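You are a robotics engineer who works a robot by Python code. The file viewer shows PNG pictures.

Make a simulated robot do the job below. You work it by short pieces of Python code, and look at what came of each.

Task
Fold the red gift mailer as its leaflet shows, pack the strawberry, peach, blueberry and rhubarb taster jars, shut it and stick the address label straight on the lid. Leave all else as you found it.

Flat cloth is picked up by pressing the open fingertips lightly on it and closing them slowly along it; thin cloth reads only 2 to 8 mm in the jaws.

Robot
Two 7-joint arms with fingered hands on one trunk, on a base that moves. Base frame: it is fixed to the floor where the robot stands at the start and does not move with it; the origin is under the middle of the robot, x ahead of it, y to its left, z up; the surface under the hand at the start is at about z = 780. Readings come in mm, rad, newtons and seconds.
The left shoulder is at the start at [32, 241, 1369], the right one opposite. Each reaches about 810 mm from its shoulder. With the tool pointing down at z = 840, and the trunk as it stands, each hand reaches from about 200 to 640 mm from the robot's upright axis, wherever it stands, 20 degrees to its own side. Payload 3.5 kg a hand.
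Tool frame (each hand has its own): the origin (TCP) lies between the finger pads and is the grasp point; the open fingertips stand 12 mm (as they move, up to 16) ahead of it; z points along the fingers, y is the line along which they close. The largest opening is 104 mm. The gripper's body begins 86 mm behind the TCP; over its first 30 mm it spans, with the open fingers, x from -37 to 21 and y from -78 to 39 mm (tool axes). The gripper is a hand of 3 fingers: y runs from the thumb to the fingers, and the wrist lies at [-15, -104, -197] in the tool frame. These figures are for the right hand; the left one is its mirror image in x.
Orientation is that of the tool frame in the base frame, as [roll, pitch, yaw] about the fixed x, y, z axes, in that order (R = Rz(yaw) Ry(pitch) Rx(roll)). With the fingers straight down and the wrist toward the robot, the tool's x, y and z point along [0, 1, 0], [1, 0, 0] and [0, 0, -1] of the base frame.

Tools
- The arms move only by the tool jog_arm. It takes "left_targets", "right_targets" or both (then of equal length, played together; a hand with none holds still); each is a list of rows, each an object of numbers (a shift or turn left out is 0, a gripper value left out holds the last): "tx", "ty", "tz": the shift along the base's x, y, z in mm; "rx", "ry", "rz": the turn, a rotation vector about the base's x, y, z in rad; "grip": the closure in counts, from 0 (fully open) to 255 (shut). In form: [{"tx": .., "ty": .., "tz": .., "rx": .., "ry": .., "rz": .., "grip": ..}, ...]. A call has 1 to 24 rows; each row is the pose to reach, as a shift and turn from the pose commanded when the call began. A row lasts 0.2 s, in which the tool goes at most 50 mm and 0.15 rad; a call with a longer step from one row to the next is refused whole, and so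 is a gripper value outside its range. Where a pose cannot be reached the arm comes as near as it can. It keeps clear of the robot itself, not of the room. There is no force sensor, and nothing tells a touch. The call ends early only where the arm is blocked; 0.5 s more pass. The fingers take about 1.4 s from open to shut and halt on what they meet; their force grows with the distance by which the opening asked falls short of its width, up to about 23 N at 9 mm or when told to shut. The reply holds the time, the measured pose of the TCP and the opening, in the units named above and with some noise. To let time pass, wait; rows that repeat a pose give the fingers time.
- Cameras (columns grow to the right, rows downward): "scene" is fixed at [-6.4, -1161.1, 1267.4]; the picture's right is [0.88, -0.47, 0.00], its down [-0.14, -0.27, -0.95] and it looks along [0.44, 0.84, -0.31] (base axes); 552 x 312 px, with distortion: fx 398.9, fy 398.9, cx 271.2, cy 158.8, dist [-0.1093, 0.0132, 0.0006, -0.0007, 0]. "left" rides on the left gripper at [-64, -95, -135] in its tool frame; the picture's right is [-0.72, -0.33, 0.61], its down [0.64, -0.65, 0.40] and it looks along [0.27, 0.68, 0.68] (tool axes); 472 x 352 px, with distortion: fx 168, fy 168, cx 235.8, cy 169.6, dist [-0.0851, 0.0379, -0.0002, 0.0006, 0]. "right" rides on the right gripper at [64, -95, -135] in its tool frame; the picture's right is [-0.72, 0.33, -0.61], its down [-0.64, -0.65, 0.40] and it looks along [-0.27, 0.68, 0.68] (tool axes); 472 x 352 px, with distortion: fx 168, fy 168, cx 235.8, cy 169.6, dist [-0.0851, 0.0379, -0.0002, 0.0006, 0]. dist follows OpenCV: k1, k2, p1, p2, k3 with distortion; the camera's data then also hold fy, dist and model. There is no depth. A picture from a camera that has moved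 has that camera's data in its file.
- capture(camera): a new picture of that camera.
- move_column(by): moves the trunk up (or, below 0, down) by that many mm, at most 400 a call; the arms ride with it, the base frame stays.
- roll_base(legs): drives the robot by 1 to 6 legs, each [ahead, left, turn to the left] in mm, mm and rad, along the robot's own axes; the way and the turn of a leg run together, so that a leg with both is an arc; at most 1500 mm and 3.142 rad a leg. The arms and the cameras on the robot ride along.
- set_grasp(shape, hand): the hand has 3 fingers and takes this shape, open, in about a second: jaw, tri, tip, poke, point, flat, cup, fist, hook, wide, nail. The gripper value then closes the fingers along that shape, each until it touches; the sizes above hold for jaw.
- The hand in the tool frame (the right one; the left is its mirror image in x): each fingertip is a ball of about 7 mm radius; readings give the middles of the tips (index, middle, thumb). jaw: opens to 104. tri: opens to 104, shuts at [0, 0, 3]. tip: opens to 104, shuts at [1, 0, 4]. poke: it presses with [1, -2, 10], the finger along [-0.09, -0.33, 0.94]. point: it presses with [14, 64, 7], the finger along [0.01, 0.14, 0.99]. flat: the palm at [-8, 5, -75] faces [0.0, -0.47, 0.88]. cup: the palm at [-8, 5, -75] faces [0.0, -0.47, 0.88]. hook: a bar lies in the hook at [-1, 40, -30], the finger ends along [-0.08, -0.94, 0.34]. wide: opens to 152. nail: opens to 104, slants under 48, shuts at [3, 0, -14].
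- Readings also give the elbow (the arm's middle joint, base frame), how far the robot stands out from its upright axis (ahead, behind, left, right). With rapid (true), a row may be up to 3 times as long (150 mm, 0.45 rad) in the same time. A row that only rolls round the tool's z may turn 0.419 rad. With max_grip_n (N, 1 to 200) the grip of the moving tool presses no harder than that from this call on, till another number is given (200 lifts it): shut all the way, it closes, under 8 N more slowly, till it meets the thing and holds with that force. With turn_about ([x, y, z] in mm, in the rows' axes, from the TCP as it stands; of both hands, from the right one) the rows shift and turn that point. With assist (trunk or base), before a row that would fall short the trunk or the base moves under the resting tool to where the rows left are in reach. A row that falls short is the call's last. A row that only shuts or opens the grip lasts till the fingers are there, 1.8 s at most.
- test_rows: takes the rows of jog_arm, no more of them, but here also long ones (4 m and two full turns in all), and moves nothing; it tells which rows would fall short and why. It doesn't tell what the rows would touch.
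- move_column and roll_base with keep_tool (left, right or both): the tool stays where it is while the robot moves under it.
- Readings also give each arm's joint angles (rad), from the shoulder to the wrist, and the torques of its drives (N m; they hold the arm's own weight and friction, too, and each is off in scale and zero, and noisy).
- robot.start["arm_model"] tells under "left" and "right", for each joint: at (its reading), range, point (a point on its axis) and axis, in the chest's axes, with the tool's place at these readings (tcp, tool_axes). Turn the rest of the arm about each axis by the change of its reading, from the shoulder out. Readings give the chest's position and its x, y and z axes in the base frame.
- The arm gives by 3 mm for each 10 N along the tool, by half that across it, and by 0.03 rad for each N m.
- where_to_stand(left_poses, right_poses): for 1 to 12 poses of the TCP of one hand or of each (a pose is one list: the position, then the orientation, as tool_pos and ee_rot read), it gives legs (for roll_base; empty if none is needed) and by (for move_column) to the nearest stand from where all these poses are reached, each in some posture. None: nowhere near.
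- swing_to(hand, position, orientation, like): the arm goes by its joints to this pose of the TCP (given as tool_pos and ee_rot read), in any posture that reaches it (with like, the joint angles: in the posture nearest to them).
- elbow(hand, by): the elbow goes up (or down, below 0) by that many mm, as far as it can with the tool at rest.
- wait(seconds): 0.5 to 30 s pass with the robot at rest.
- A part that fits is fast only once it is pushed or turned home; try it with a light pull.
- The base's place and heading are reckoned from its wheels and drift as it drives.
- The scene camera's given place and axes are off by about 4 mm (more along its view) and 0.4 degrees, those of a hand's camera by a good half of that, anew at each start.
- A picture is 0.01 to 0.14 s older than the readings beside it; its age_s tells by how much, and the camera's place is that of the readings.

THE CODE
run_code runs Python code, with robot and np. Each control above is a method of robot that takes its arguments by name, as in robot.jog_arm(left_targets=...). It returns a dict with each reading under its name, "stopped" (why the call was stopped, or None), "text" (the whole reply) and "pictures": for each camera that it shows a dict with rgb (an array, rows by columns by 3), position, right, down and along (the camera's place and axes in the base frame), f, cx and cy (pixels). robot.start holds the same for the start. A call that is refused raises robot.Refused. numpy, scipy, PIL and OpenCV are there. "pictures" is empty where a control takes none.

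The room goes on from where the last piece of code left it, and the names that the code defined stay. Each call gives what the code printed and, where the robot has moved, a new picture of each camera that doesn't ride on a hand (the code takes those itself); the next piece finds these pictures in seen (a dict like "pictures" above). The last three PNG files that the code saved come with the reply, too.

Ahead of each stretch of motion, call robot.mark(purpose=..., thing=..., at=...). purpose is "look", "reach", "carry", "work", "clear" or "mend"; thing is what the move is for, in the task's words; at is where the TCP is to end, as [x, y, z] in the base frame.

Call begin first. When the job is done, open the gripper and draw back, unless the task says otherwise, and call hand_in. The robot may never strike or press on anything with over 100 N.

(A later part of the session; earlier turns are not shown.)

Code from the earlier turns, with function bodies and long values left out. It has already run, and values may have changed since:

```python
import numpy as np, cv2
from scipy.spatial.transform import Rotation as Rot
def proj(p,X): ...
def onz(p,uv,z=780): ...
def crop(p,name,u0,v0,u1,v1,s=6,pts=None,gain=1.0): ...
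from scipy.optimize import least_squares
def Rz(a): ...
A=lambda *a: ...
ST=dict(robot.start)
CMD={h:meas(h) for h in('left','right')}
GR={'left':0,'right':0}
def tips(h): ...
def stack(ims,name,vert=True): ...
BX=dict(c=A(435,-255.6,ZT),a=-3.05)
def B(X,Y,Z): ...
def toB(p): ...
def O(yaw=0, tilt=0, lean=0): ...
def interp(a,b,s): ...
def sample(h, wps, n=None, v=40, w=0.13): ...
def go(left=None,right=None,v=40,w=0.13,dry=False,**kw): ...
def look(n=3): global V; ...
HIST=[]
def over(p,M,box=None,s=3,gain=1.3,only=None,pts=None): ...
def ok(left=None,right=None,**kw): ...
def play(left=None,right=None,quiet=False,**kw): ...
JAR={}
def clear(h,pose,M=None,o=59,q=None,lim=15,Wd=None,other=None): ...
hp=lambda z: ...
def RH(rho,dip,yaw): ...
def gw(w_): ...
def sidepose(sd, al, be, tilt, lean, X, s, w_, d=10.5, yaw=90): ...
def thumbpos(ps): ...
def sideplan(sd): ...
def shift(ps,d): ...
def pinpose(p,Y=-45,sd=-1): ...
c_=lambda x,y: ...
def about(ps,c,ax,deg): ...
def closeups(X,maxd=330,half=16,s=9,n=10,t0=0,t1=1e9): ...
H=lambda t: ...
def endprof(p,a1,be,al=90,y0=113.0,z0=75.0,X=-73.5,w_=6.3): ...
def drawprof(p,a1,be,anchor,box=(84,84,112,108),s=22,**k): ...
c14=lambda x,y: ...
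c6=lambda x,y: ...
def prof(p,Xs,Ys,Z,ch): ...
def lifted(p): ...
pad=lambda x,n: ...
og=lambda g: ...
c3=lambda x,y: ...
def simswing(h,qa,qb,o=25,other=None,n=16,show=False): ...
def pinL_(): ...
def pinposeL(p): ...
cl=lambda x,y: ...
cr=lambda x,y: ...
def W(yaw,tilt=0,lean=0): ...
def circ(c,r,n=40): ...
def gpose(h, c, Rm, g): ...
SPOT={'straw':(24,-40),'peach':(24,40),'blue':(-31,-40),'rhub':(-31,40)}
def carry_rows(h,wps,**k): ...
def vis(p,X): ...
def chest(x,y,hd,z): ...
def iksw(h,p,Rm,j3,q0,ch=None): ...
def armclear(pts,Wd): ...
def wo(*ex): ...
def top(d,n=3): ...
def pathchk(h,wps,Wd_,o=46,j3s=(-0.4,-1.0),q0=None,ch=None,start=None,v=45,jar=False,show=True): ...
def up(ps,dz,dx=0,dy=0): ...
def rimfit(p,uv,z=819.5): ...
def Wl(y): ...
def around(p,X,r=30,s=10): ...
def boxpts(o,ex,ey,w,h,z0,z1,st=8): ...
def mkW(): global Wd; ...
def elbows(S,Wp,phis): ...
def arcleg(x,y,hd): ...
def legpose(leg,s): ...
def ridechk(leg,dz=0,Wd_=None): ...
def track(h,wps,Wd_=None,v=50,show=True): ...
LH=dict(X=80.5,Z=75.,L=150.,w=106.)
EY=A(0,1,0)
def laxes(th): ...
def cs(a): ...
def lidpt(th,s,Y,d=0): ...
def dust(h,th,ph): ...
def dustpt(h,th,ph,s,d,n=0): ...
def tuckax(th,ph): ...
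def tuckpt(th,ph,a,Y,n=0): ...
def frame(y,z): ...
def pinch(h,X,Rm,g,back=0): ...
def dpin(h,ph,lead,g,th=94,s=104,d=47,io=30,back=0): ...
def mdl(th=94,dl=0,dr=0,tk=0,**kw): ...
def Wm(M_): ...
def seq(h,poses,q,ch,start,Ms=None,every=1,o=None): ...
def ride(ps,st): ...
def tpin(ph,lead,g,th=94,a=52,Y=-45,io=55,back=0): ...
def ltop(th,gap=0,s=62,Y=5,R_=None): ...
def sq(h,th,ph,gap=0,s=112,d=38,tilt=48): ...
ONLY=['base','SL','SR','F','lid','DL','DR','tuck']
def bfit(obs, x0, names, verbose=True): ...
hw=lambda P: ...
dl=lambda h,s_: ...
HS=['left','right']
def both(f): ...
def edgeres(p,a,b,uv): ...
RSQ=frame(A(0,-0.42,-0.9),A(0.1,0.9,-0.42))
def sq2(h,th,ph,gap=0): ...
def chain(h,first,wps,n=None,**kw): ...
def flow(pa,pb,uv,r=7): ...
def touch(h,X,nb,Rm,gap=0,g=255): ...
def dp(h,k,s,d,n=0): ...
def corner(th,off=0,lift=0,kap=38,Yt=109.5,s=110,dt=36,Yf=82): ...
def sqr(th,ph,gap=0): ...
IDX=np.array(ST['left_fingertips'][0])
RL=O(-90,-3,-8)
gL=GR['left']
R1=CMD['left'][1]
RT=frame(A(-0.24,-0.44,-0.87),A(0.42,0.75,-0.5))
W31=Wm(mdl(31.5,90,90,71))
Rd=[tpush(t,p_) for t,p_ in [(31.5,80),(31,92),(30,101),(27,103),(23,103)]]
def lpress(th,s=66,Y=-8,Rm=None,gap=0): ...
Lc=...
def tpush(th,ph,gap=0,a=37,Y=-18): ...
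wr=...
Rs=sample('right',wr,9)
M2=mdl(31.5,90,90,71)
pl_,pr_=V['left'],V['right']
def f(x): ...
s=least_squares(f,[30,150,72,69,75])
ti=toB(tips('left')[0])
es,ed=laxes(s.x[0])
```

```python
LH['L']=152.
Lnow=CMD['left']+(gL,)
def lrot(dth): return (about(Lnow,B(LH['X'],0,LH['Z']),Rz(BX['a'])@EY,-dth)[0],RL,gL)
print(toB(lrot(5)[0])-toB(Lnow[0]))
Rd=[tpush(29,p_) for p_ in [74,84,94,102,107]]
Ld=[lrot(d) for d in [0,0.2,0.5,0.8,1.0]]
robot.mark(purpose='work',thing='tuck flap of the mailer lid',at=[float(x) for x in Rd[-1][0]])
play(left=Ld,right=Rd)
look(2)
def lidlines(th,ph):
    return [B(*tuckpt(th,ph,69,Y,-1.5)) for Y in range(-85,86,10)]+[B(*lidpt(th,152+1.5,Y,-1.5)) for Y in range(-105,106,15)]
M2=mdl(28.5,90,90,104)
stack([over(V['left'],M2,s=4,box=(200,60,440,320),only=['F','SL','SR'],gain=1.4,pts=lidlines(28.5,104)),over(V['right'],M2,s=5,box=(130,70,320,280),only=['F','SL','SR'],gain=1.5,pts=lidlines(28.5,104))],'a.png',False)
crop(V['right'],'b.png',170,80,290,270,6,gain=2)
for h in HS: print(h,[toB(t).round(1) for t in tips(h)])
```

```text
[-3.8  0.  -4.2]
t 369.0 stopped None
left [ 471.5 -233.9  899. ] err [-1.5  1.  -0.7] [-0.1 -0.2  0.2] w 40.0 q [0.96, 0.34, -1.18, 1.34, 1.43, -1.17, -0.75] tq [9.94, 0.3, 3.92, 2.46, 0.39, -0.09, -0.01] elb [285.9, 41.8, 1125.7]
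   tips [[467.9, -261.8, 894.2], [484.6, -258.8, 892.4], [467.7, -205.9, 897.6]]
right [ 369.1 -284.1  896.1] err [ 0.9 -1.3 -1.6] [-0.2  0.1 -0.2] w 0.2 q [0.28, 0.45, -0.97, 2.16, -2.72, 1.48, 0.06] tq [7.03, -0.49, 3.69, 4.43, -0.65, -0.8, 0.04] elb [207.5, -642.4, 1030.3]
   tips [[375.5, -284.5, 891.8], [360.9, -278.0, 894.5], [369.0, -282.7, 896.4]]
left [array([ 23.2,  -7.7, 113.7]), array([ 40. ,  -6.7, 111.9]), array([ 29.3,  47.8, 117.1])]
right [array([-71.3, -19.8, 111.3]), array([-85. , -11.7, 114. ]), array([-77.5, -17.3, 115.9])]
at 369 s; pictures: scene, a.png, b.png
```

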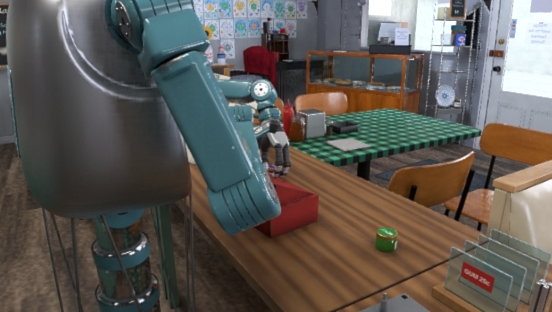

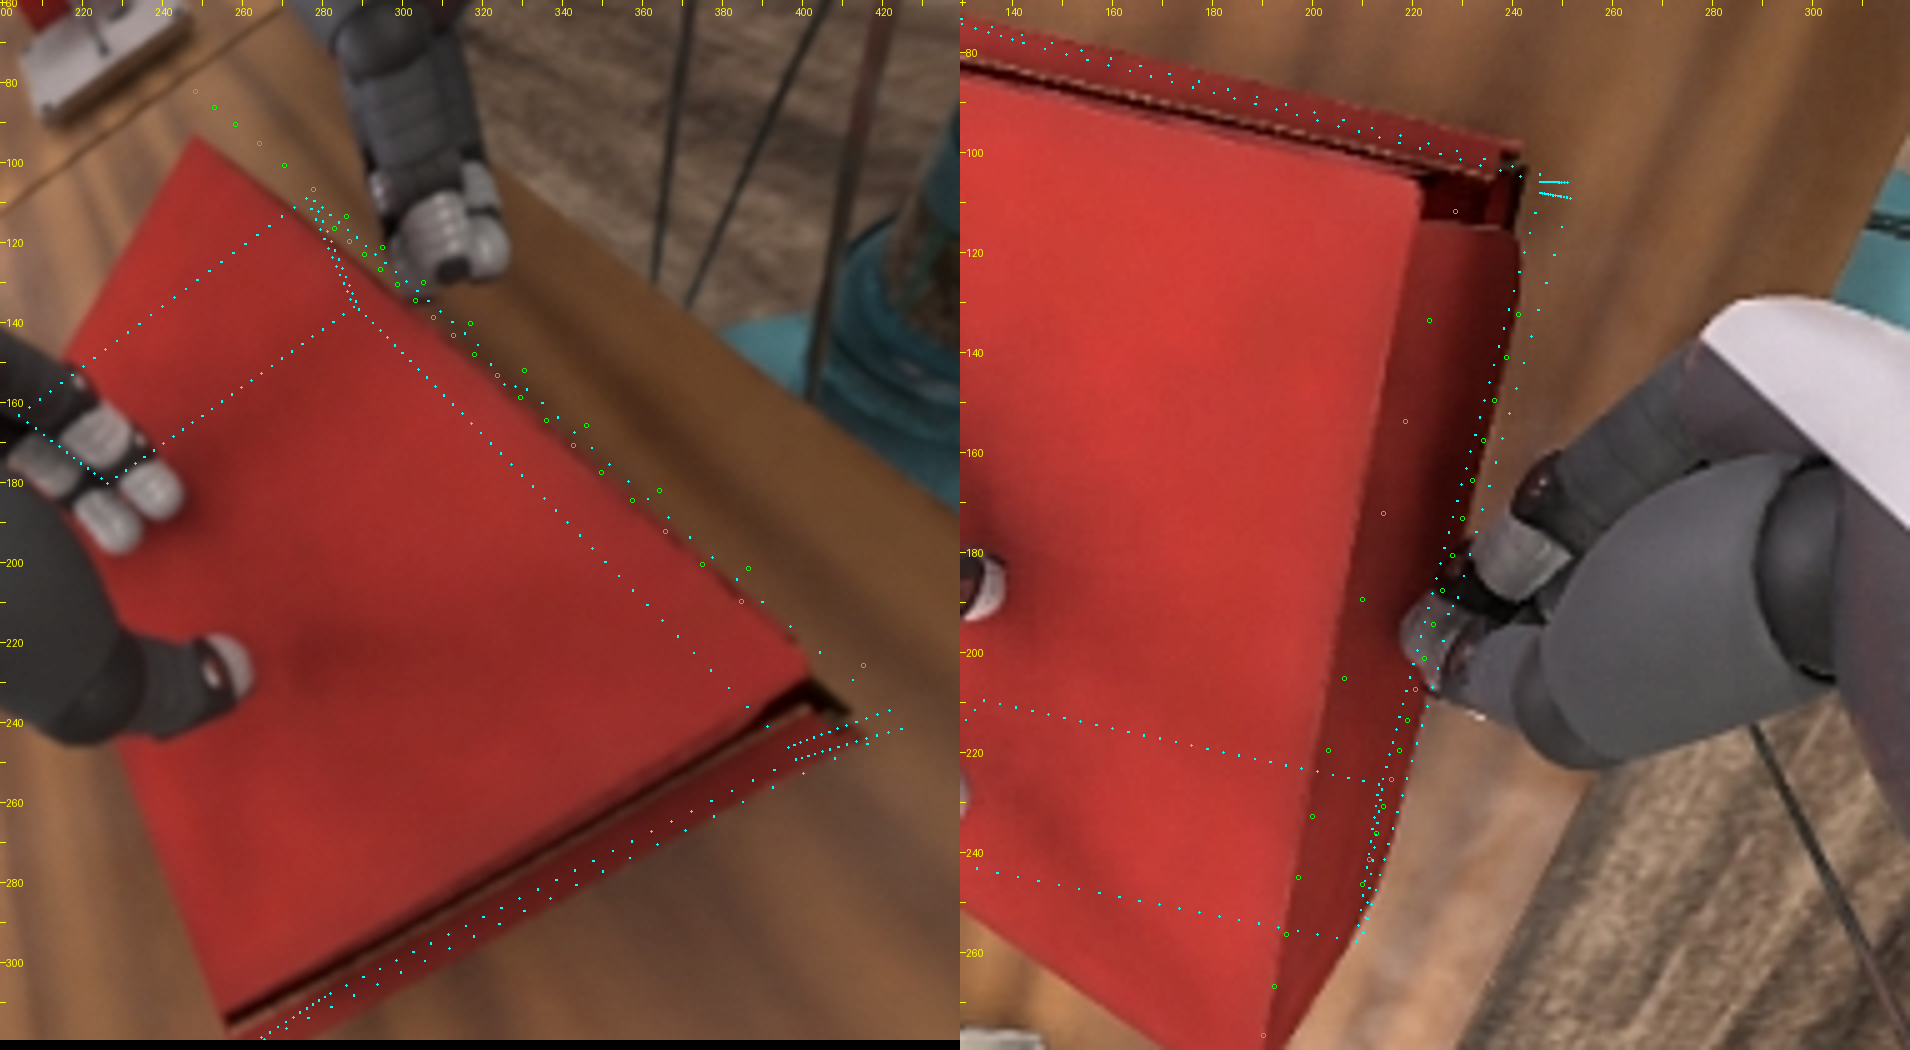

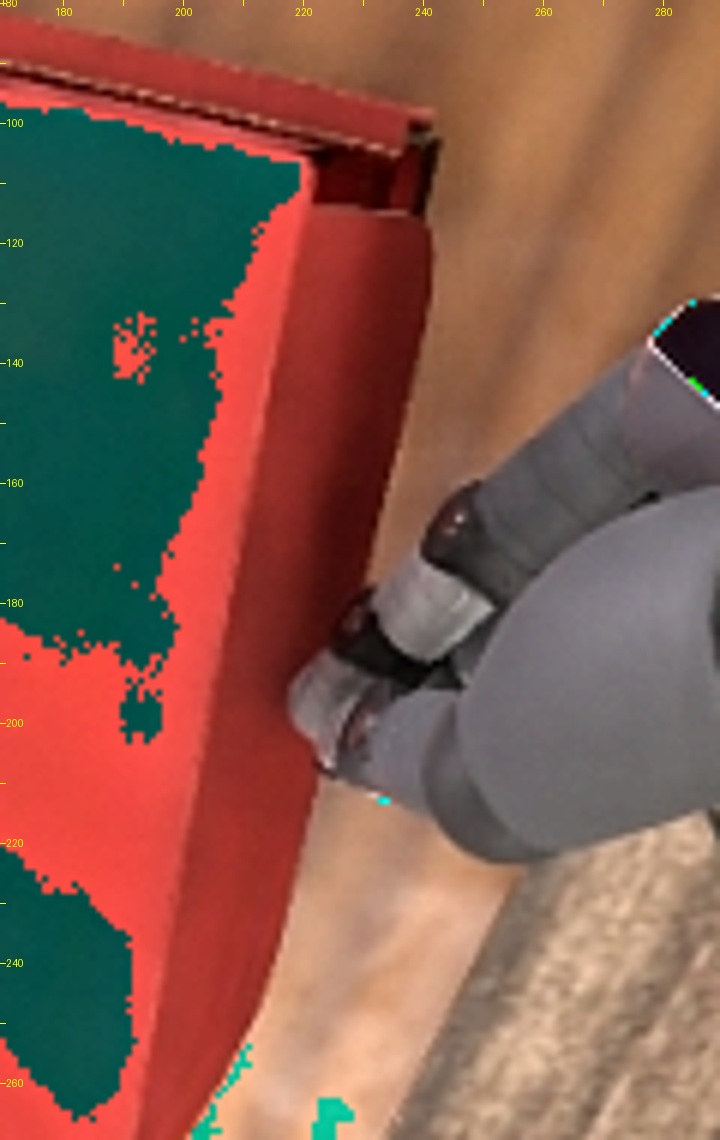

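```python
pl_,pr_=V['left'],V['right']; pS=V['scene']; pS0=HIST[-2][1]['scene']
stack([crop(pS0,None,240,160,330,245,10,gain=1.4),crop(pS,None,240,160,330,245,10,gain=1.4)],'a.png',False)
def boxf(x): return BX['c']+A(x[0],x[1],0),Rz(BX['a']+x[2])
def f(x):
    c,Rb=boxf(x); th,ph,L=x[3:]; oL=LH['L']; LH['L']=L; o=[]; Bx=lambda X:c+Rb@X
    for p,X,uv in [(pl_,lidpt(th,L+1.5,-105,-1.5),(248.3,93.3)),(pr_,lidpt(th,L+1.5,-105,-1.5),(222,105.5)),(pl_,lidpt(th,L+1.5,105,-1.5),(402,229)),(pl_,lidpt(th,0,105,-1.5),(256.5,314.5)),(pr_,A(-77,-114.5,76),(242,98)),(pr_,A(-79.5,-111,75),(243,103)),(pl_,A(-79.5,111,75),(412,237.5))]: o+=list(proj(p,Bx(X))-uv)
    a,b=Bx(tuckpt(th,ph,69,-80,-1.5)),Bx(tuckpt(th,ph,69,80,-1.5))
    o+=[edgeres(pr_,a,b,uv) for uv in [(231,175),(222,212)]]
    LH['L']=oL
    return o
s=least_squares(f,[8,0,0,26,100,152]); print(s.x,s.fun.round(1))
c,Rb=boxf(s.x); th,ph=s.x[3:5]; oL=LH['L']; LH['L']=s.x[5]
print('tuck tip',tuckpt(th,ph,69,0))
ti=(tips('left')[0]-c)@Rb; es,ed=laxes(th); print('left idx s,n',(ti-lidpt(th,0,0))@es,-(ti-lidpt(th,0,0))@ed)
ti=(tips('right')[0]-c)@Rb; u,m=tuckax(th,ph); print('right idx a,n',(ti-tuckpt(th,ph,0,0))@u,-(ti-tuckpt(th,ph,0,0))@m)
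LH['L']=oL
```

```text
[  7.4   0.6   1.9  22.5  91.6 148.8] [ 0.5  0.9 -1.2  0.4  0.  -1.6 -4.7  0.8 -0.3  2.5  0.1  1.5  1.3 -3.  -0.1  0.1]
tuck tip [-83.6   0.   67.1]
left idx s,n 73.20579436840511 12.103430802470307
right idx a,n 26.1467951310582 11.722038439793364
at 369 s; pictures: a.png
```

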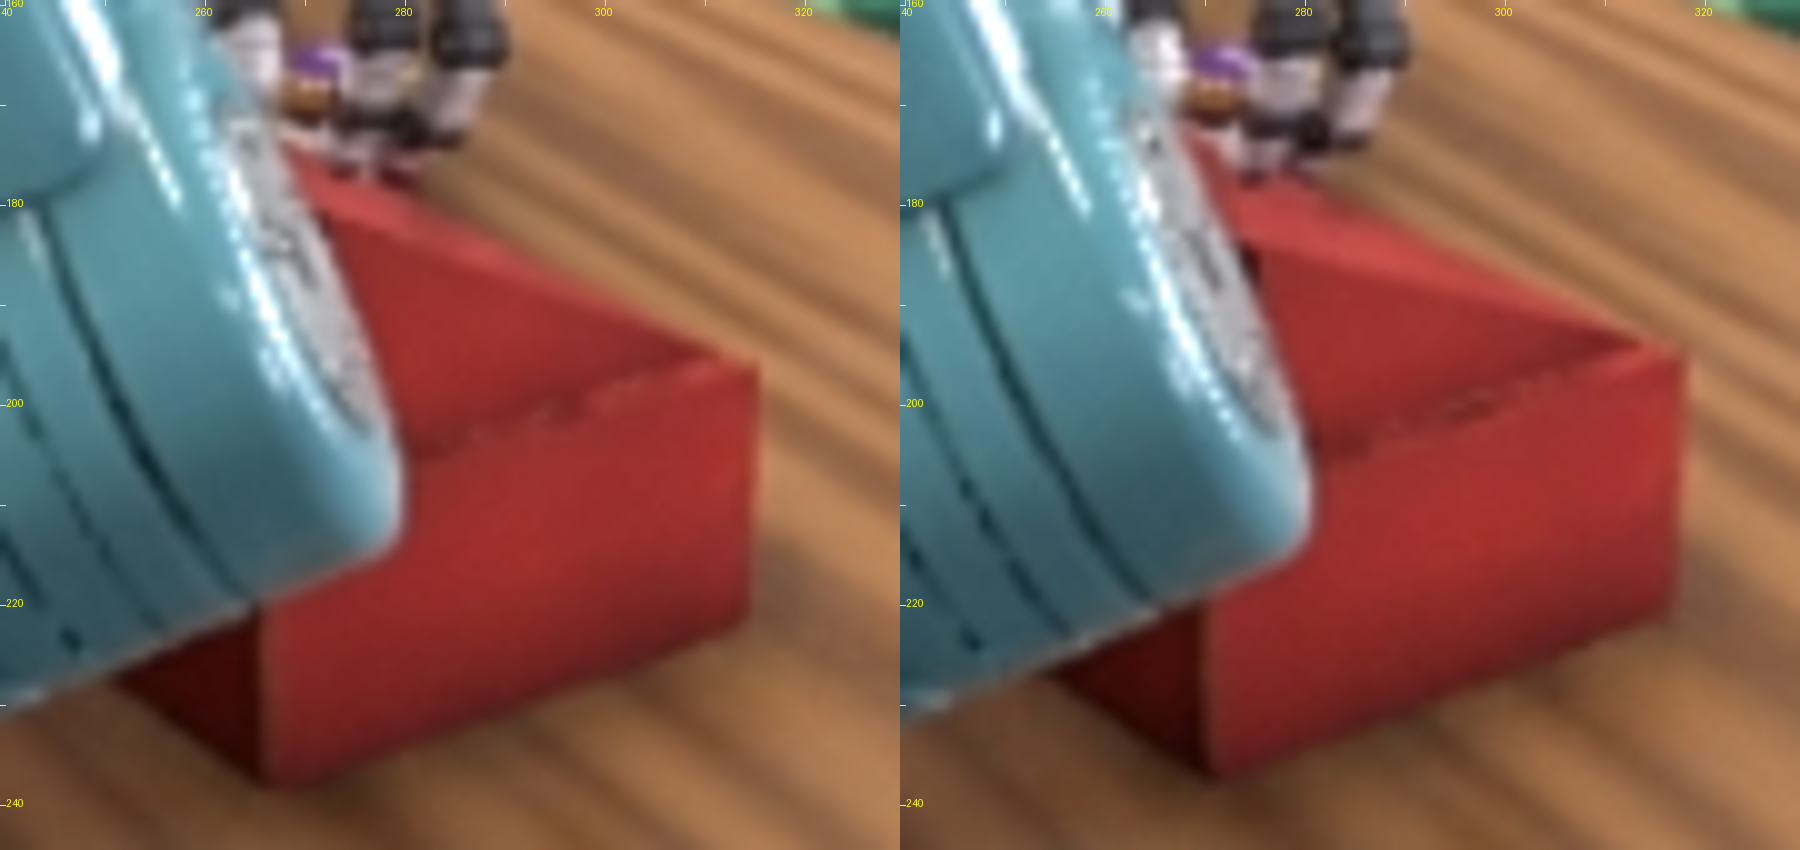

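```python
BX['c']=BX['c']+A(7.4,0.6,0); BX['a']+=1.9; LH['L']=150.
for k in SPOT: JAR[k]=B(*SPOT[k],43)
def brace(th,gap=0,dist=88,Yf=-14,yaw=-15,Zf=61):
    Fm=A(79.5+7+gap,Yf,Zf)
    # thumb tip at 'dist' from the finger tips, 9 mm off the lid's mid-plane
    def T(s): 
        P_=lidpt(th,s,0,-9); P_[1]=Yf+(Fm[0]-P_[0])*np.tan(np.radians(-yaw)); return P_
    s=least_squares(lambda s:np.linalg.norm(T(s[0])-Fm)-dist,[70]).x[0]; Tt=T(s)
    y=(Fm-Tt)/dist; Rm=frame(y,A(0,0,-1))
    return (B(*(Tt+Fm)/2)-Rm@A(1.2,0,3.3),Rm,gw(dist-15.5)),s
for t in [40,31,22,10,0]:
    ps,s_=brace(t); print(t,round(s_),toB(ps[0]).round(),top(clear('left',ps,None,o=44,Wd=Wm(mdl(min(t,31),90,90,100)),lim=14),7))
bp=brace(42)[0]; bpre=brace(42,gap=10)[0]
Rm0=CMD['left'][1]; ip=lambda f_:interp((A(0,0,0),Rm0),bp,f_)[1]
wl=[(B(42,14,138),ip(0.25),gw(55)),(B(60,2,132),ip(0.65),bp[2]),up(bpre,14),bpre,bp]
W23=Wm(mdl(25,90,90,92))
pathchk('left',wl,W23,o=None,j3s=(-1.1,),v=14); print(ok(left=wl))
```

```text
40 71 [58. -8. 97.] {'thumb/lid': -8, 'thumbtip/lid': -7}
31 71 [54. -7. 93.] {'thumb/lid': -10, 'thumbtip/lid': -7, 'thumbbase/lid': 12}
22 71 [51. -6. 89.] {'thumbtip/lid': -7, 'thumb/lid': -7, 'idxtip/Bk': 9, 'idxtip/lid': 9, 'midtip/Bk': 13, 'midtip/lid': 13}
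10 73 [47. -5. 82.] {'thumbtip/lid': -8, 'thumb/lid': 0, 'idxtip/Bk': 3, 'idxtip/lid': 3, 'midtip/Bk': 7, 'midtip/lid': 7, 'idx/Bk': 11}
0 74 [45. -4. 76.] {'thumbtip/lid': -7, 'idxtip/Bk': -1, 'idxtip/lid': -1, 'midtip/Bk': 4, 'midtip/lid': 4, 'idx/Bk': 5, 'idx/lid': 5}
[ 482. -236.  909.] [0] [0.91, 0.35, -1.1, 1.43, 1.28, -1.16, -0.54] {'idxtip/lid': 18, 'thumbtip/lid': 20, 'midtip/lid': 22}
[ 491. -236.  918.] [0] [0.9, 0.38, -1.1, 1.51, 1.16, -1.12, -0.31] {'thumbtip/lid': 29, 'idxtip/lid': 32, 'midtip/lid': 37}
[ 498. -239.  916.] [0] [0.87, 0.38, -1.1, 1.58, 0.98, -1.09, -0.05] {'thumbtip/lid': 27, 'idxtip/lid': 36, 'fore/lid': 99}
[ 505. -243.  914.] [0] [0.84, 0.37, -1.1, 1.62, 0.79, -1.1, 0.2] {'thumbtip/lid': 24, 'thumb/lid': 40, 'fore/lid': 99}
[ 511. -246.  911.] [0] [0.81, 0.34, -1.1, 1.65, 0.59, -1.14, 0.44] {'thumbtip/lid': 20, 'thumb/lid': 36, 'fore/lid': 99}
[ 514. -249.  902.] [0] [0.76, 0.29, -1.1, 1.65, 0.4, -1.21, 0.65] {'thumbtip/lid': 11, 'thumb/lid': 26, 'idxtip/Bk': 39}
[ 517. -252.  893.] [0] [0.72, 0.23, -1.1, 1.63, 0.22, -1.29, 0.84] {'thumbtip/lid': 2, 'thumb/lid': 17, 'idxtip/Bk': 36}
[ 518. -254.  882.] [0] [0.69, 0.2, -1.1, 1.59, 0.15, -1.29, 0.89] {'thumbtip/lid': -7, 'thumb/lid': 7, 'idxtip/Bk': 29}
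[ 511. -255.  879.] [0] [0.67, 0.2, -1.1, 1.61, 0.13, -1.3, 0.9] {'thumbtip/lid': -8, 'thumb/lid': 1, 'idxtip/Bk': 21}
True
at 369 s; pictures: scene
```

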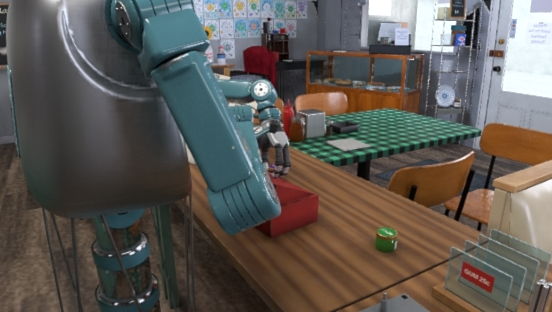

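```python
def brace(th,gap=0,dist=88,Yf=-14,yaw=-15,Zf=62):
    Fm=A(79.5+7+gap,Yf,Zf)
    def T(s): 
        P_=lidpt(th,s,0,-9); P_[1]=Yf+(Fm[0]-P_[0])*np.tan(np.radians(-yaw)); return P_
    s=least_squares(lambda s:np.linalg.norm(T(s[0])-Fm)-dist,[70]).x[0]; Tt=T(s)
    y=(Fm-Tt)/dist; z=A(0,0,-1); Rm=frame(y,z-y*(y@z))
    return (B(*(Tt+Fm)/2)-Rm@A(1.2,0,3.3),Rm,gw(dist-15.5)),s
for t in [39,31,22,10,0]:
    ps,s_=brace(t); print(t,round(s_),toB(ps[0]).round(),top(clear('left',ps,None,o=44,Wd=Wm(mdl(min(t,31),90,90,100)),lim=14),7))
bp=brace(38)[0]; bpre=shift(bp,(10,0,3))
ip=lambda f_:interp((A(0,0,0),Rm0),bp,f_)[1]
wl=[(B(42,14,134),ip(0.25),gw(55)),(B(60,2,126),ip(0.65),bp[2]),bpre,bp]
pathchk('left',wl,W23,o=None,j3s=(-1.1,),v=14); track('left',wl); print(ok(left=wl))
```

```text
39 71 [60. -8. 96.] {'idxtip/Bk': -2, 'midtip/Bk': 2, 'idxtip/lid': 4, 'idx/Bk': 6, 'idx/lid': 6, 'midtip/lid': 8, 'thumbtip/lid': 12}
31 72 [56. -7. 93.] {'idxtip/Bk': -2, 'thumbtip/lid': 2, 'midtip/Bk': 2, 'idxtip/lid': 3, 'idx/Bk': 5, 'idx/lid': 5, 'midtip/lid': 8}
22 72 [52. -6. 89.] {'idxtip/Bk': -2, 'thumbtip/lid': 2, 'midtip/Bk': 2, 'idxtip/lid': 3, 'idx/Bk': 3, 'idx/lid': 3, 'midtip/lid': 8}
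10 73 [48. -5. 82.] {'idxtip/Bk': -2, 'idxtip/lid': 1, 'idx/Bk': 1, 'idx/lid': 1, 'thumbtip/lid': 2, 'midtip/Bk': 2, 'midtip/lid': 8}
0 74 [46. -4. 76.] {'idxtip/Bk': -2, 'idxtip/lid': -1, 'idx/Bk': -1, 'idx/lid': -1, 'thumbtip/lid': 1, 'midtip/Bk': 3, 'midtip/lid': 8}
[ 482. -236.  907.] [0] [0.95, 0.28, -1.1, 1.32, 1.29, -1.27, -0.55] {'idxtip/lid': 13, 'midtip/lid': 17, 'thumbtip/lid': 20}
[ 491. -236.  914.] [0] [0.98, 0.24, -1.1, 1.28, 1.21, -1.32, -0.36] {'idxtip/lid': 22, 'midtip/lid': 25, 'thumbtip/lid': 32}
[ 497. -239.  912.] [0] [1.0, 0.18, -1.1, 1.21, 1.14, -1.37, -0.19] {'idxtip/lid': 21, 'midtip/lid': 24, 'midtip/Bk': 32}
[ 503. -242.  910.] [0] [1.02, 0.11, -1.1, 1.12, 1.07, -1.42, -0.05] {'idxtip/lid': 20, 'midtip/lid': 21, 'midtip/Bk': 24}
[ 509. -245.  907.] [0] [1.05, 0.03, -1.1, 0.99, 1.02, -1.46, 0.08] {'idxtip/lid': 17, 'midtip/Bk': 19, 'midtip/lid': 19}
[ 513. -247.  900.] [0] [1.08, -0.06, -1.1, 0.82, 0.97, -1.48, 0.18] {'idxtip/Bk': 11, 'idxtip/lid': 11, 'midtip/Bk': 13}
[ 517. -250.  891.] [0] [1.13, -0.18, -1.1, 0.55, 0.95, -1.47, 0.24] {'idxtip/Bk': 4, 'idxtip/lid': 4, 'midtip/Bk': 10}
[ 520. -253.  881.] [9] [1.2, -0.34, -1.1, 0.2, 0.94, -1.41, 0.27] {'idxtip/Bk': 7, 'idxtip/lid': 9, 'midtip/Bk': 12}
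[ 511. -255.  877.] [6] [1.19, -0.35, -1.1, 0.2, 0.93, -1.41, 0.3] {'idxtip/Bk': -2, 'midtip/Bk': 2, 'idxtip/lid': 3}
[ 482. -236.  907.] 0 [1.01, 0.3, -1.2, 1.32, 1.36, -1.2, -0.52] [ 299.   31. 1133.] {'fore/tuck': -5, 'fore/lid': 63}
[ 491. -236.  914.] 0 [1.05, 0.26, -1.22, 1.28, 1.3, -1.25, -0.31] [ 310.   19. 1142.] {'fore/tuck': 5, 'fore/lid': 75}
[ 498. -239.  912.] 0 [1.08, 0.2, -1.24, 1.2, 1.24, -1.29, -0.13] [ 318.    2. 1148.] {'fore/tuck': 6, 'fore/lid': 77}
[ 504. -242.  909.] 0 [1.11, 0.13, -1.26, 1.09, 1.2, -1.34, 0.02] [ 326.  -19. 1154.] {'fore/tuck': 7, 'fore/lid': 78}
[ 510. -245.  907.] 0 [1.14, 0.05, -1.28, 0.95, 1.18, -1.38, 0.15] [ 333.  -44. 1162.] {'fore/tuck': 7, 'fore/lid': 78}
[ 514. -248.  897.] 0 [1.16, -0.06, -1.3, 0.75, 1.16, -1.41, 0.25] [ 337.  -76. 1169.] {'fore/tuck': 1, 'fore/lid': 71}
[ 518. -251.  887.] 0 [1.2, -0.25, -1.3, 0.37, 1.16, -1.4, 0.25] [ 336. -132. 1186.] {'fore/tuck': -4, 'fore/lid': 64}
[ 511. -255.  877.] 6 [1.21, -0.34, -1.31, 0.2, 1.15, -1.4, 0.32] [ 330. -157. 1190.] {'fore/tuck': -14, 'fore/lid': 53}
left hand would fall short: row 12 (row 12: the arm is stretched; short by 10.0 mm and 0.105 rad; the last pose is in reach with the trunk moved by -100.0 mm; with assist the robot looks for a place from which the rows are in reach)
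left fingertips at the last pose, as now bent (base frame): [[526.0, -261.0, 853.0], [528.0, -244.0, 853.0], [490.0, -251.0, 893.0]]
False
at 369 s; pictures: scene
```

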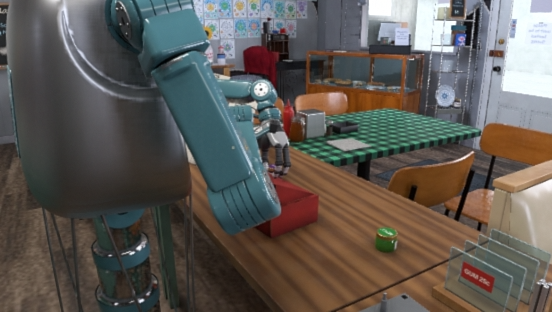

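```python
def brace(th,gap=0,dist=88,Yf=-14,yaw=-12,Zf=60,lean=38):
    Fm=A(79.5+8+gap,Yf,Zf)
    def T(s): 
        P_=lidpt(th,s,0,-9); P_[1]=Yf+(Fm[0]-P_[0])*np.tan(np.radians(-yaw)); return P_
    s=least_squares(lambda s:np.linalg.norm(T(s[0])-Fm)-dist,[70]).x[0]; Tt=T(s)
    y=(Fm-Tt)/dist; z=A(0,0,-1); z=z-y*(y@z); z/=np.linalg.norm(z); x=np.cross(y,z); c,sn=cs(lean)
    Rm=frame(y,z*c-x*sn)
    # keep the finger tip that is nearest the wall on it
    ps=(B(*(Tt+Fm)/2)-Rm@A(1.2,0,3.3),Rm,gw(dist-15.5))
    Xs=[toB(ps[0]+Rm@A(a_,dist/2-0.5,4))[0] for a_ in (-5.6,11)]
    return shift(ps,(79.5+7+gap-min(Xs),0,0)),s
W23=Wm(mdl(25,90,90,92))
for t in [38,31,22,10,0]:
    ps,s_=brace(t); print(t,round(s_),toB(ps[0]).round(),top(clear('left',ps,None,o=44,Wd=Wm(mdl(min(t,31),90,90,100)),lim=14),7))
bp=brace(38)[0]; bpre=shift(bp,(10,0,3))
ip=lambda f_:interp((A(0,0,0),Rm0),bp,f_)[1]
wl=[(B(42,14,134),ip(0.25),gw(55)),(B(62,2,128),ip(0.65),bp[2]),shift(bp,(11,0,16)),shift(bp,(7,0,2)),bp]
pathchk('left',wl,W23,o=None,j3s=(-1.1,),v=14); track('left',wl+[brace(22)[0],brace(0)[0]],W23); print(ok(left=wl))
```

```text
38 70 [63. -7. 95.] {'midtip/Bk': 1, 'idxtip/Bk': 6, 'idxtip/lid': 9, 'thumbtip/lid': 12, 'midtip/lid': 12, 'idx/Bk': 13, 'idx/lid': 13}
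31 70 [60. -7. 92.] {'midtip/Bk': 1, 'thumbtip/lid': 4, 'idxtip/Bk': 5, 'idxtip/lid': 9, 'idx/Bk': 12, 'idx/lid': 12, 'midtip/lid': 12}
22 71 [55. -6. 87.] {'midtip/Bk': 1, 'thumbtip/lid': 3, 'idxtip/Bk': 4, 'idxtip/lid': 7, 'idx/Bk': 9, 'idx/lid': 9, 'midtip/lid': 13}
10 72 [50. -5. 81.] {'midtip/Bk': 1, 'thumbtip/lid': 2, 'idxtip/Bk': 3, 'idxtip/lid': 5, 'idx/Bk': 6, 'idx/lid': 6, 'thumb/lid': 13}
0 74 [47. -4. 75.] {'idxtip/Bk': 1, 'midtip/Bk': 1, 'thumbtip/lid': 2, 'idxtip/lid': 3, 'idx/Bk': 3, 'idx/lid': 3, 'thumb/lid': 12}
[ 481. -235.  906.] [0] [0.95, 0.3, -1.1, 1.28, 1.38, -1.24, -0.59] {'idxtip/lid': 14, 'midtip/lid': 16, 'thumbtip/lid': 17}
[ 488. -236.  912.] [0] [0.98, 0.27, -1.1, 1.22, 1.39, -1.25, -0.43] {'idxtip/lid': 23, 'midtip/lid': 24, 'thumbtip/lid': 26}
[ 495. -238.  913.] [0] [0.99, 0.25, -1.1, 1.16, 1.4, -1.25, -0.27] {'midtip/lid': 26, 'idxtip/lid': 27, 'thumbtip/lid': 29}
[ 500. -240.  912.] [0] [1.01, 0.22, -1.1, 1.09, 1.4, -1.26, -0.12] {'midtip/lid': 25, 'idxtip/lid': 28, 'midtip/Bk': 29}
[ 506. -242.  910.] [0] [1.02, 0.2, -1.1, 1.02, 1.4, -1.26, 0.04] {'midtip/lid': 23, 'midtip/Bk': 24, 'idxtip/lid': 28}
[ 512. -245.  909.] [0] [1.03, 0.18, -1.1, 0.95, 1.4, -1.27, 0.19] {'midtip/Bk': 21, 'midtip/lid': 21, 'idxtip/Bk': 27}
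[ 516. -247.  904.] [0] [1.03, 0.15, -1.1, 0.89, 1.4, -1.27, 0.34] {'midtip/Bk': 16, 'midtip/lid': 16, 'idxtip/Bk': 22}
[ 520. -249.  898.] [0] [1.04, 0.13, -1.1, 0.83, 1.41, -1.27, 0.49] {'midtip/Bk': 13, 'midtip/lid': 13, 'idxtip/Bk': 18}
[ 525. -252.  893.] [0] [1.04, 0.11, -1.1, 0.77, 1.41, -1.27, 0.65] {'midtip/Bk': 11, 'midtip/lid': 11, 'idxtip/Bk': 17}
[ 524. -253.  883.] [0] [1.02, 0.1, -1.1, 0.73, 1.41, -1.25, 0.69] {'midtip/Bk': 9, 'midtip/lid': 11, 'idxtip/Bk': 14}
[ 515. -254.  875.] [0] [0.99, 0.12, -1.1, 0.78, 1.39, -1.24, 0.72] {'midtip/Bk': 0, 'idxtip/Bk': 6, 'idxtip/lid': 9}
[ 480. -235.  906.] 0 [0.98, 0.31, -1.17, 1.28, 1.43, -1.19, -0.59] [ 295.   34. 1128.] {'fore/lid': 171, 'fore/DL': 171}
[ 488. -236.  912.] 0 [1.0, 0.29, -1.16, 1.23, 1.44, -1.21, -0.43] [ 301.   27. 1133.] {'fore/lid': 178, 'fore/DL': 178}
[ 494. -238.  914.] 0 [1.02, 0.26, -1.15, 1.16, 1.44, -1.22, -0.27] [ 305.   20. 1135.] {'fore/lid': 180, 'fore/DL': 180}
[ 500. -240.  912.] 0 [1.03, 0.24, -1.15, 1.09, 1.43, -1.23, -0.13] [ 309.   13. 1137.] {'fore/leaflet': 177, 'fore/lid': 180}
[ 505. -242.  910.] 0 [1.04, 0.21, -1.14, 1.02, 1.43, -1.24, 0.02] [ 312.    5. 1139.] {'fore/leaflet': 173, 'fore/lid': 180}
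[ 511. -245.  909.] 0 [1.04, 0.19, -1.14, 0.96, 1.43, -1.25, 0.17] [ 315.   -2. 1140.] {'fore/leaflet': 170, 'fore/lid': 179}
[ 516. -247.  905.] 0 [1.05, 0.16, -1.13, 0.9, 1.43, -1.25, 0.32] [ 316.   -9. 1140.] {'fore/leaflet': 166, 'fore/lid': 176}
[ 520. -249.  899.] 0 [1.05, 0.14, -1.13, 0.84, 1.43, -1.25, 0.47] [ 317.  -15. 1140.] {'fore/leaflet': 163, 'fore/lid': 172}
[ 524. -251.  894.] 0 [1.04, 0.12, -1.12, 0.78, 1.43, -1.26, 0.62] [ 318.  -21. 1140.] {'fore/leaflet': 160, 'fore/lid': 168}
[ 518. -254.  876.] 0 [1.01, 0.11, -1.13, 0.75, 1.42, -1.23, 0.7] [ 313.  -24. 1132.] {'fore/lid': 151, 'fore/DL': 151}
[ 509. -254.  870.] 0 [0.91, 0.26, -1.14, 1.09, 1.3, -1.08, 0.82] [ 287.   18. 1110.] {'fore/lid': 134, 'fore/DL': 134}
[ 503. -254.  863.] 0 [0.83, 0.36, -1.15, 1.3, 1.13, -0.92, 0.89] [ 262.   43. 1095.] {'fore/lid': 111, 'fore/DL': 111}
[ 498. -254.  855.] 0 [0.73, 0.42, -1.14, 1.45, 0.93, -0.76, 0.94] [ 235.   59. 1080.] {'fore/lid': 83, 'fore/DL': 83}
True
at 369 s; pictures: scene
```

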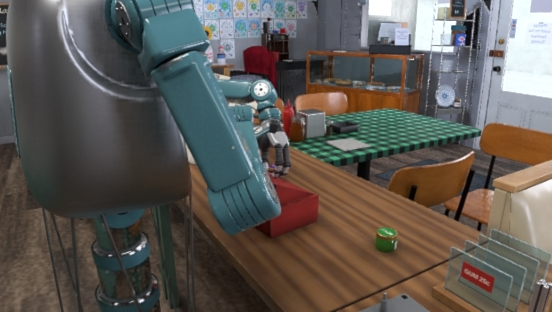

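```python
robot.mark(purpose='mend',thing='tuck flap of the mailer lid',at=[float(x) for x in bp[0]])
go(left=wl,v=25,w=0.14)
look(3)
LHL=lambda th,ph:[B(*tuckpt(th,ph,69,Y,-1.5)) for Y in range(-85,86,10)]+[B(*lidpt(th,LH['L']+1.5,Y,-1.5)) for Y in range(-105,106,15)]
M2=mdl(23,90,90,92)
stack([over(V['left'],M2,s=3,box=(150,20,472,352),only=['F','SL','SR','Bk'],gain=1.4,pts=LHL(23,92)),over(V['right'],M2,s=4,box=(90,50,320,300),only=['F','SL','SR','Bk'],gain=1.4,pts=LHL(23,92))],'a.png',False)
over(V['scene'],M2,box=(240,150,340,245),s=9,only=['F','SR','lid']).save('b.png')
for h in HS: print(h,[toB(t).round(1) for t in tips(h)])
```

```text
t 372.2 stopped None
left [ 514.2 -250.5  873.7] err [-1.   3.5 -1.4] [ 0.   0.2 -0.1] w 73.6 q [1.0, 0.12, -1.11, 0.77, 1.41, -1.24, 0.7] tq [13.03, -0.84, 3.42, 2.81, 0.35, 0.28, -0.14] elb [312.3, -24.9, 1128.9]
   tips [[543.4, -259.5, 841.6], [536.6, -245.2, 835.0], [482.4, -250.3, 905.1]]
left [array([ 90.4, -16.8,  61.1]), array([85.9, -1.6, 54.5]), array([ 31.5,   1.2, 124.6])]
right [array([-79.6, -16.4, 113.2]), array([-92.9,  -7.7, 115.3]), array([-85.6, -13.5, 117.2])]
at 372 s; pictures: scene, a.png, b.png
```

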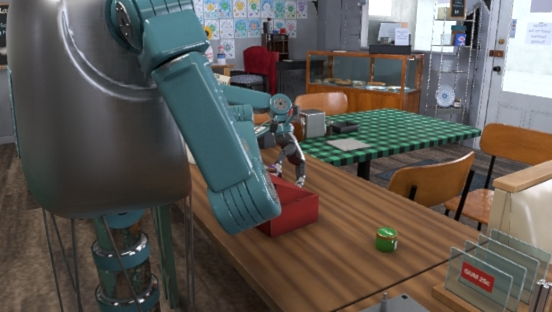

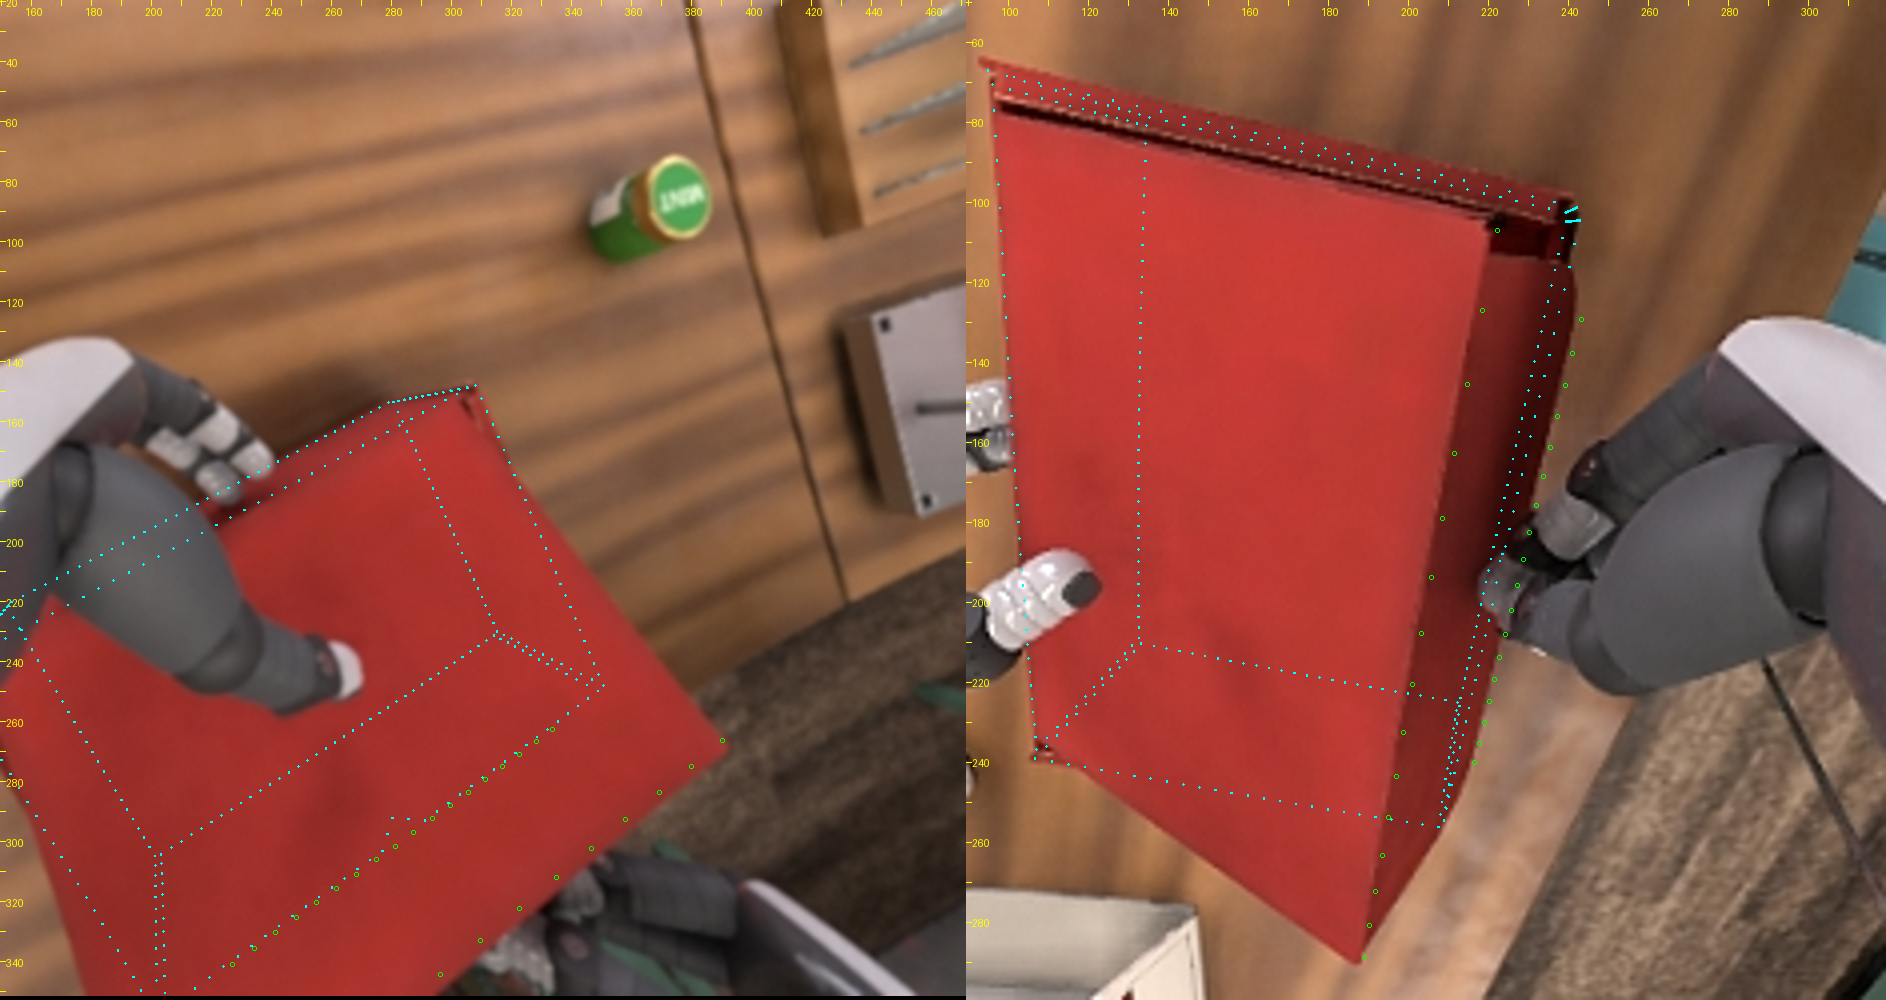

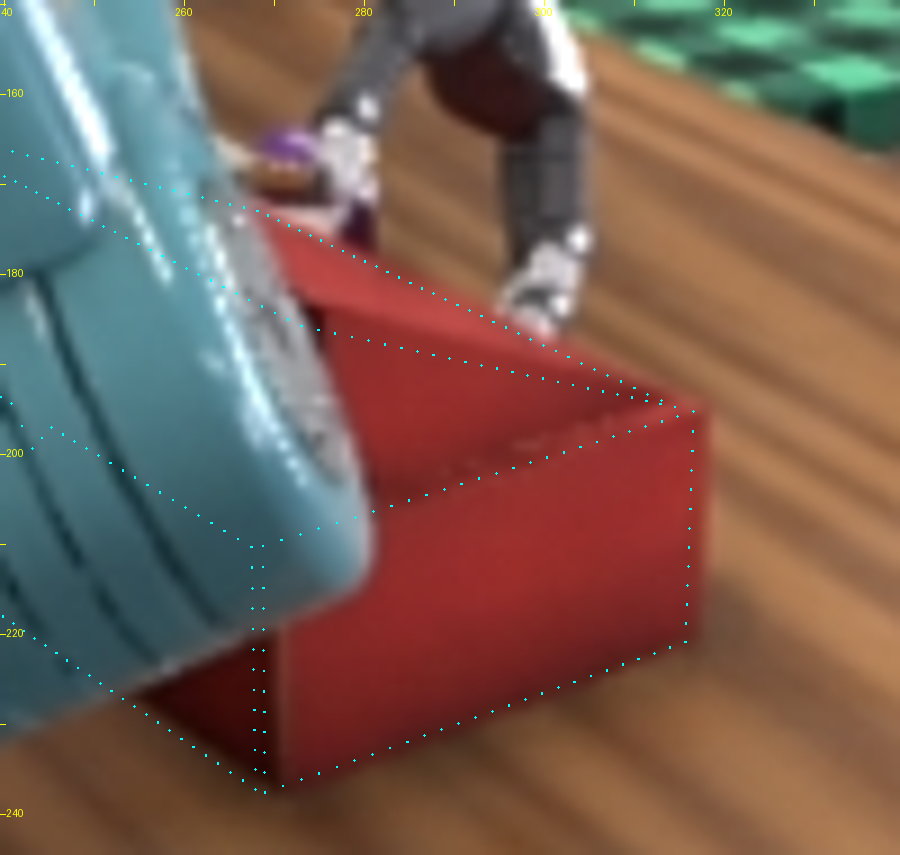

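```python
import inspect
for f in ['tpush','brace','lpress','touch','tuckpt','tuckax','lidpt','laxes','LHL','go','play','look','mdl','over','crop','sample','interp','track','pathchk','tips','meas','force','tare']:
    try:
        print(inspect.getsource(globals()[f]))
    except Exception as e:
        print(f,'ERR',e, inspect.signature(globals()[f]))
```

```text
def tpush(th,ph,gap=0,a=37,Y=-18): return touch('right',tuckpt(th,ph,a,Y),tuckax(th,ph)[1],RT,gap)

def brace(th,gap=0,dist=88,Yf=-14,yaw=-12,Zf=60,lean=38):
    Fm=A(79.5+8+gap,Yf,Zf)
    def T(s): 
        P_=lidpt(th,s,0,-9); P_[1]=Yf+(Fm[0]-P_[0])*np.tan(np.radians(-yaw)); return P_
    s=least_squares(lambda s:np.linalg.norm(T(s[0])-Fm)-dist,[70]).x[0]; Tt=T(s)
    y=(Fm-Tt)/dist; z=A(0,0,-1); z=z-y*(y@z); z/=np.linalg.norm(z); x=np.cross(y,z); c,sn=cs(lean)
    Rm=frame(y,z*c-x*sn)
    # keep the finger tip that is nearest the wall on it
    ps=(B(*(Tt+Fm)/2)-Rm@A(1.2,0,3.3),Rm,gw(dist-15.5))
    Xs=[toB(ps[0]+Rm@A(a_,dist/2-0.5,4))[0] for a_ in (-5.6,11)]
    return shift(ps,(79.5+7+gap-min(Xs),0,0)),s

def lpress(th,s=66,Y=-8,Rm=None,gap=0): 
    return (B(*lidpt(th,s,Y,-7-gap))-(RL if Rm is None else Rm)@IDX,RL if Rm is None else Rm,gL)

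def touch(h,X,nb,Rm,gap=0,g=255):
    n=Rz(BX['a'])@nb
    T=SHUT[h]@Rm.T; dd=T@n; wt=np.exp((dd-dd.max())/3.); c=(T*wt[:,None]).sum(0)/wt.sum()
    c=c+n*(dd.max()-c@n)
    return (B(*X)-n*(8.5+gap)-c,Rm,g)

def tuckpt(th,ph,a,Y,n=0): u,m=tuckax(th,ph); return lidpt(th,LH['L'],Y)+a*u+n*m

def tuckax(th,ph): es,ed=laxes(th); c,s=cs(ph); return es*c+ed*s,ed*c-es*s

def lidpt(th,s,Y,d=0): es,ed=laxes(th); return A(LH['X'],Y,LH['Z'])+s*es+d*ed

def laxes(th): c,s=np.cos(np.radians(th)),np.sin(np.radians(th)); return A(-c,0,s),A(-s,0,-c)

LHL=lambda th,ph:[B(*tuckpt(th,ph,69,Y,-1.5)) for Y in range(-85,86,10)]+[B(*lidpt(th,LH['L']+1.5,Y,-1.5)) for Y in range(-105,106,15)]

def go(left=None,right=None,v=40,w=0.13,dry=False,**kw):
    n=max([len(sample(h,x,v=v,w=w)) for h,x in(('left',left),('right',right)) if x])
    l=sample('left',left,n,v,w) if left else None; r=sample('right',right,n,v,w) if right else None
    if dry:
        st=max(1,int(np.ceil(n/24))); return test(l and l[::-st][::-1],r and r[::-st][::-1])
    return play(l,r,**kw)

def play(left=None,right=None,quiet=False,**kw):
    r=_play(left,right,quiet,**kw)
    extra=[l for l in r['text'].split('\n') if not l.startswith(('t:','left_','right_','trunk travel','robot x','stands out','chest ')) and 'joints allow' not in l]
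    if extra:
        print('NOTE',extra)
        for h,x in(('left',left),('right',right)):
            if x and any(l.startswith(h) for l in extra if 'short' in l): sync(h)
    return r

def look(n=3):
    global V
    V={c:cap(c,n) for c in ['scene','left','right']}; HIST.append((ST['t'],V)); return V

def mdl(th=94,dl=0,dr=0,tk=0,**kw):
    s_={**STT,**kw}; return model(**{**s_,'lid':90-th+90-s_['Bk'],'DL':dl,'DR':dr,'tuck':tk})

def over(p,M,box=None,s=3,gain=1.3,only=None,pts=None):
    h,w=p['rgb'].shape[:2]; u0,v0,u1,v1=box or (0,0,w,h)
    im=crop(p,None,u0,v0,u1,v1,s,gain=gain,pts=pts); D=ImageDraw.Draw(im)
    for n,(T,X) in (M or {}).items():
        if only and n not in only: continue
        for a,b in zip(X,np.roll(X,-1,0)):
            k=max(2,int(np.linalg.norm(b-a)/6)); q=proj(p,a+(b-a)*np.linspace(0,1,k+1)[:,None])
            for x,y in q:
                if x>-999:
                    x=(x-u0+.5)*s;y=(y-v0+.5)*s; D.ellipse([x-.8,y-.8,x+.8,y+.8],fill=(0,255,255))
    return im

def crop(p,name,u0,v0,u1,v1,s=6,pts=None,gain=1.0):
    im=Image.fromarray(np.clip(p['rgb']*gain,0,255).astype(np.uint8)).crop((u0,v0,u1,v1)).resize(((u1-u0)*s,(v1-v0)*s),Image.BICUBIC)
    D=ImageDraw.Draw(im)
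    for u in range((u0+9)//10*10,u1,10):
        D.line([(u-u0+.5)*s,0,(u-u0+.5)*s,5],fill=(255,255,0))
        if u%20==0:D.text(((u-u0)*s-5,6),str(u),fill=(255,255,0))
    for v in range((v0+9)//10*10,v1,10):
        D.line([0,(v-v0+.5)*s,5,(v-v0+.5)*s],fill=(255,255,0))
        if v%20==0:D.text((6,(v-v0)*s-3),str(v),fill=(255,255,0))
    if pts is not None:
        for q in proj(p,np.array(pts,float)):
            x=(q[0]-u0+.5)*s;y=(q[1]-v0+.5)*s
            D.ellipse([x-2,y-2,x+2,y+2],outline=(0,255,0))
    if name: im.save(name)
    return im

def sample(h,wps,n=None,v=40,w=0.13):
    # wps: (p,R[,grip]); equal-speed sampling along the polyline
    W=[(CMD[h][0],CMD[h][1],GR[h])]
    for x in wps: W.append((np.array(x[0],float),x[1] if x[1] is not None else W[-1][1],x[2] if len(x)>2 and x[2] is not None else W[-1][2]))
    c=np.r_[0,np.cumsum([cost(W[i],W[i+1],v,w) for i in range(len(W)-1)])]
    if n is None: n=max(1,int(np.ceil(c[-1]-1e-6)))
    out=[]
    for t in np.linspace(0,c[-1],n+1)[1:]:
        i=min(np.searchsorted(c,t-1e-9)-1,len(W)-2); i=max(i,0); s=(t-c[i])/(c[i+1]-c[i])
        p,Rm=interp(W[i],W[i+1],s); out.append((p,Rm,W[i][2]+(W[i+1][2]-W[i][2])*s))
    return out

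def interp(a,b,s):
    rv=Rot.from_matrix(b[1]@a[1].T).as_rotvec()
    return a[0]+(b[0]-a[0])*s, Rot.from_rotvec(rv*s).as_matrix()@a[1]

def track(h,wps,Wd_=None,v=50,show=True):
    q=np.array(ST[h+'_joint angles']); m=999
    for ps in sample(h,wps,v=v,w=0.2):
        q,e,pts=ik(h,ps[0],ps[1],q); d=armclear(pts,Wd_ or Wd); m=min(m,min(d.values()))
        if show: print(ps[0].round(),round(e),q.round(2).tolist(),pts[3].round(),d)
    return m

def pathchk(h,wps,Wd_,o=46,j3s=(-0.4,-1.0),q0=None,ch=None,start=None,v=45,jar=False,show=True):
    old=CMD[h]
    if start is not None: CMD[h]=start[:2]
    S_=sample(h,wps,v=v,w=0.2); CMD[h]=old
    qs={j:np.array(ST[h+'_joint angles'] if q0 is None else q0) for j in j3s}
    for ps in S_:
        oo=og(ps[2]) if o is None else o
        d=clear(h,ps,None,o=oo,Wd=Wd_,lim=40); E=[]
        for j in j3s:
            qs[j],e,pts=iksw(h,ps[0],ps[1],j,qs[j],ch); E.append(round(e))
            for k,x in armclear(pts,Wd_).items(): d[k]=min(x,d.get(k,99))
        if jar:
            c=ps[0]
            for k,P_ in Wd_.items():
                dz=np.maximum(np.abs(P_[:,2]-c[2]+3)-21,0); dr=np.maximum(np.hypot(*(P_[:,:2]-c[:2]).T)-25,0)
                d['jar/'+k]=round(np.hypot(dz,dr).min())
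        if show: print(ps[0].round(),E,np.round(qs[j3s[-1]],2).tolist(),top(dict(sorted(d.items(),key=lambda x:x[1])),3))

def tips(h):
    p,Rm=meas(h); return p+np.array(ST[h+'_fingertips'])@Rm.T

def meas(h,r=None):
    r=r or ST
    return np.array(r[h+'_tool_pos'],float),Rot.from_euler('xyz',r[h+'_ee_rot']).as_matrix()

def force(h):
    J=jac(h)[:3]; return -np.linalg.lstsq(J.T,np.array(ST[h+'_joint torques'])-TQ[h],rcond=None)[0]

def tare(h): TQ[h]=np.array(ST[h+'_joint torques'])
at 372 s; pictures: none, as the robot has not moved
```

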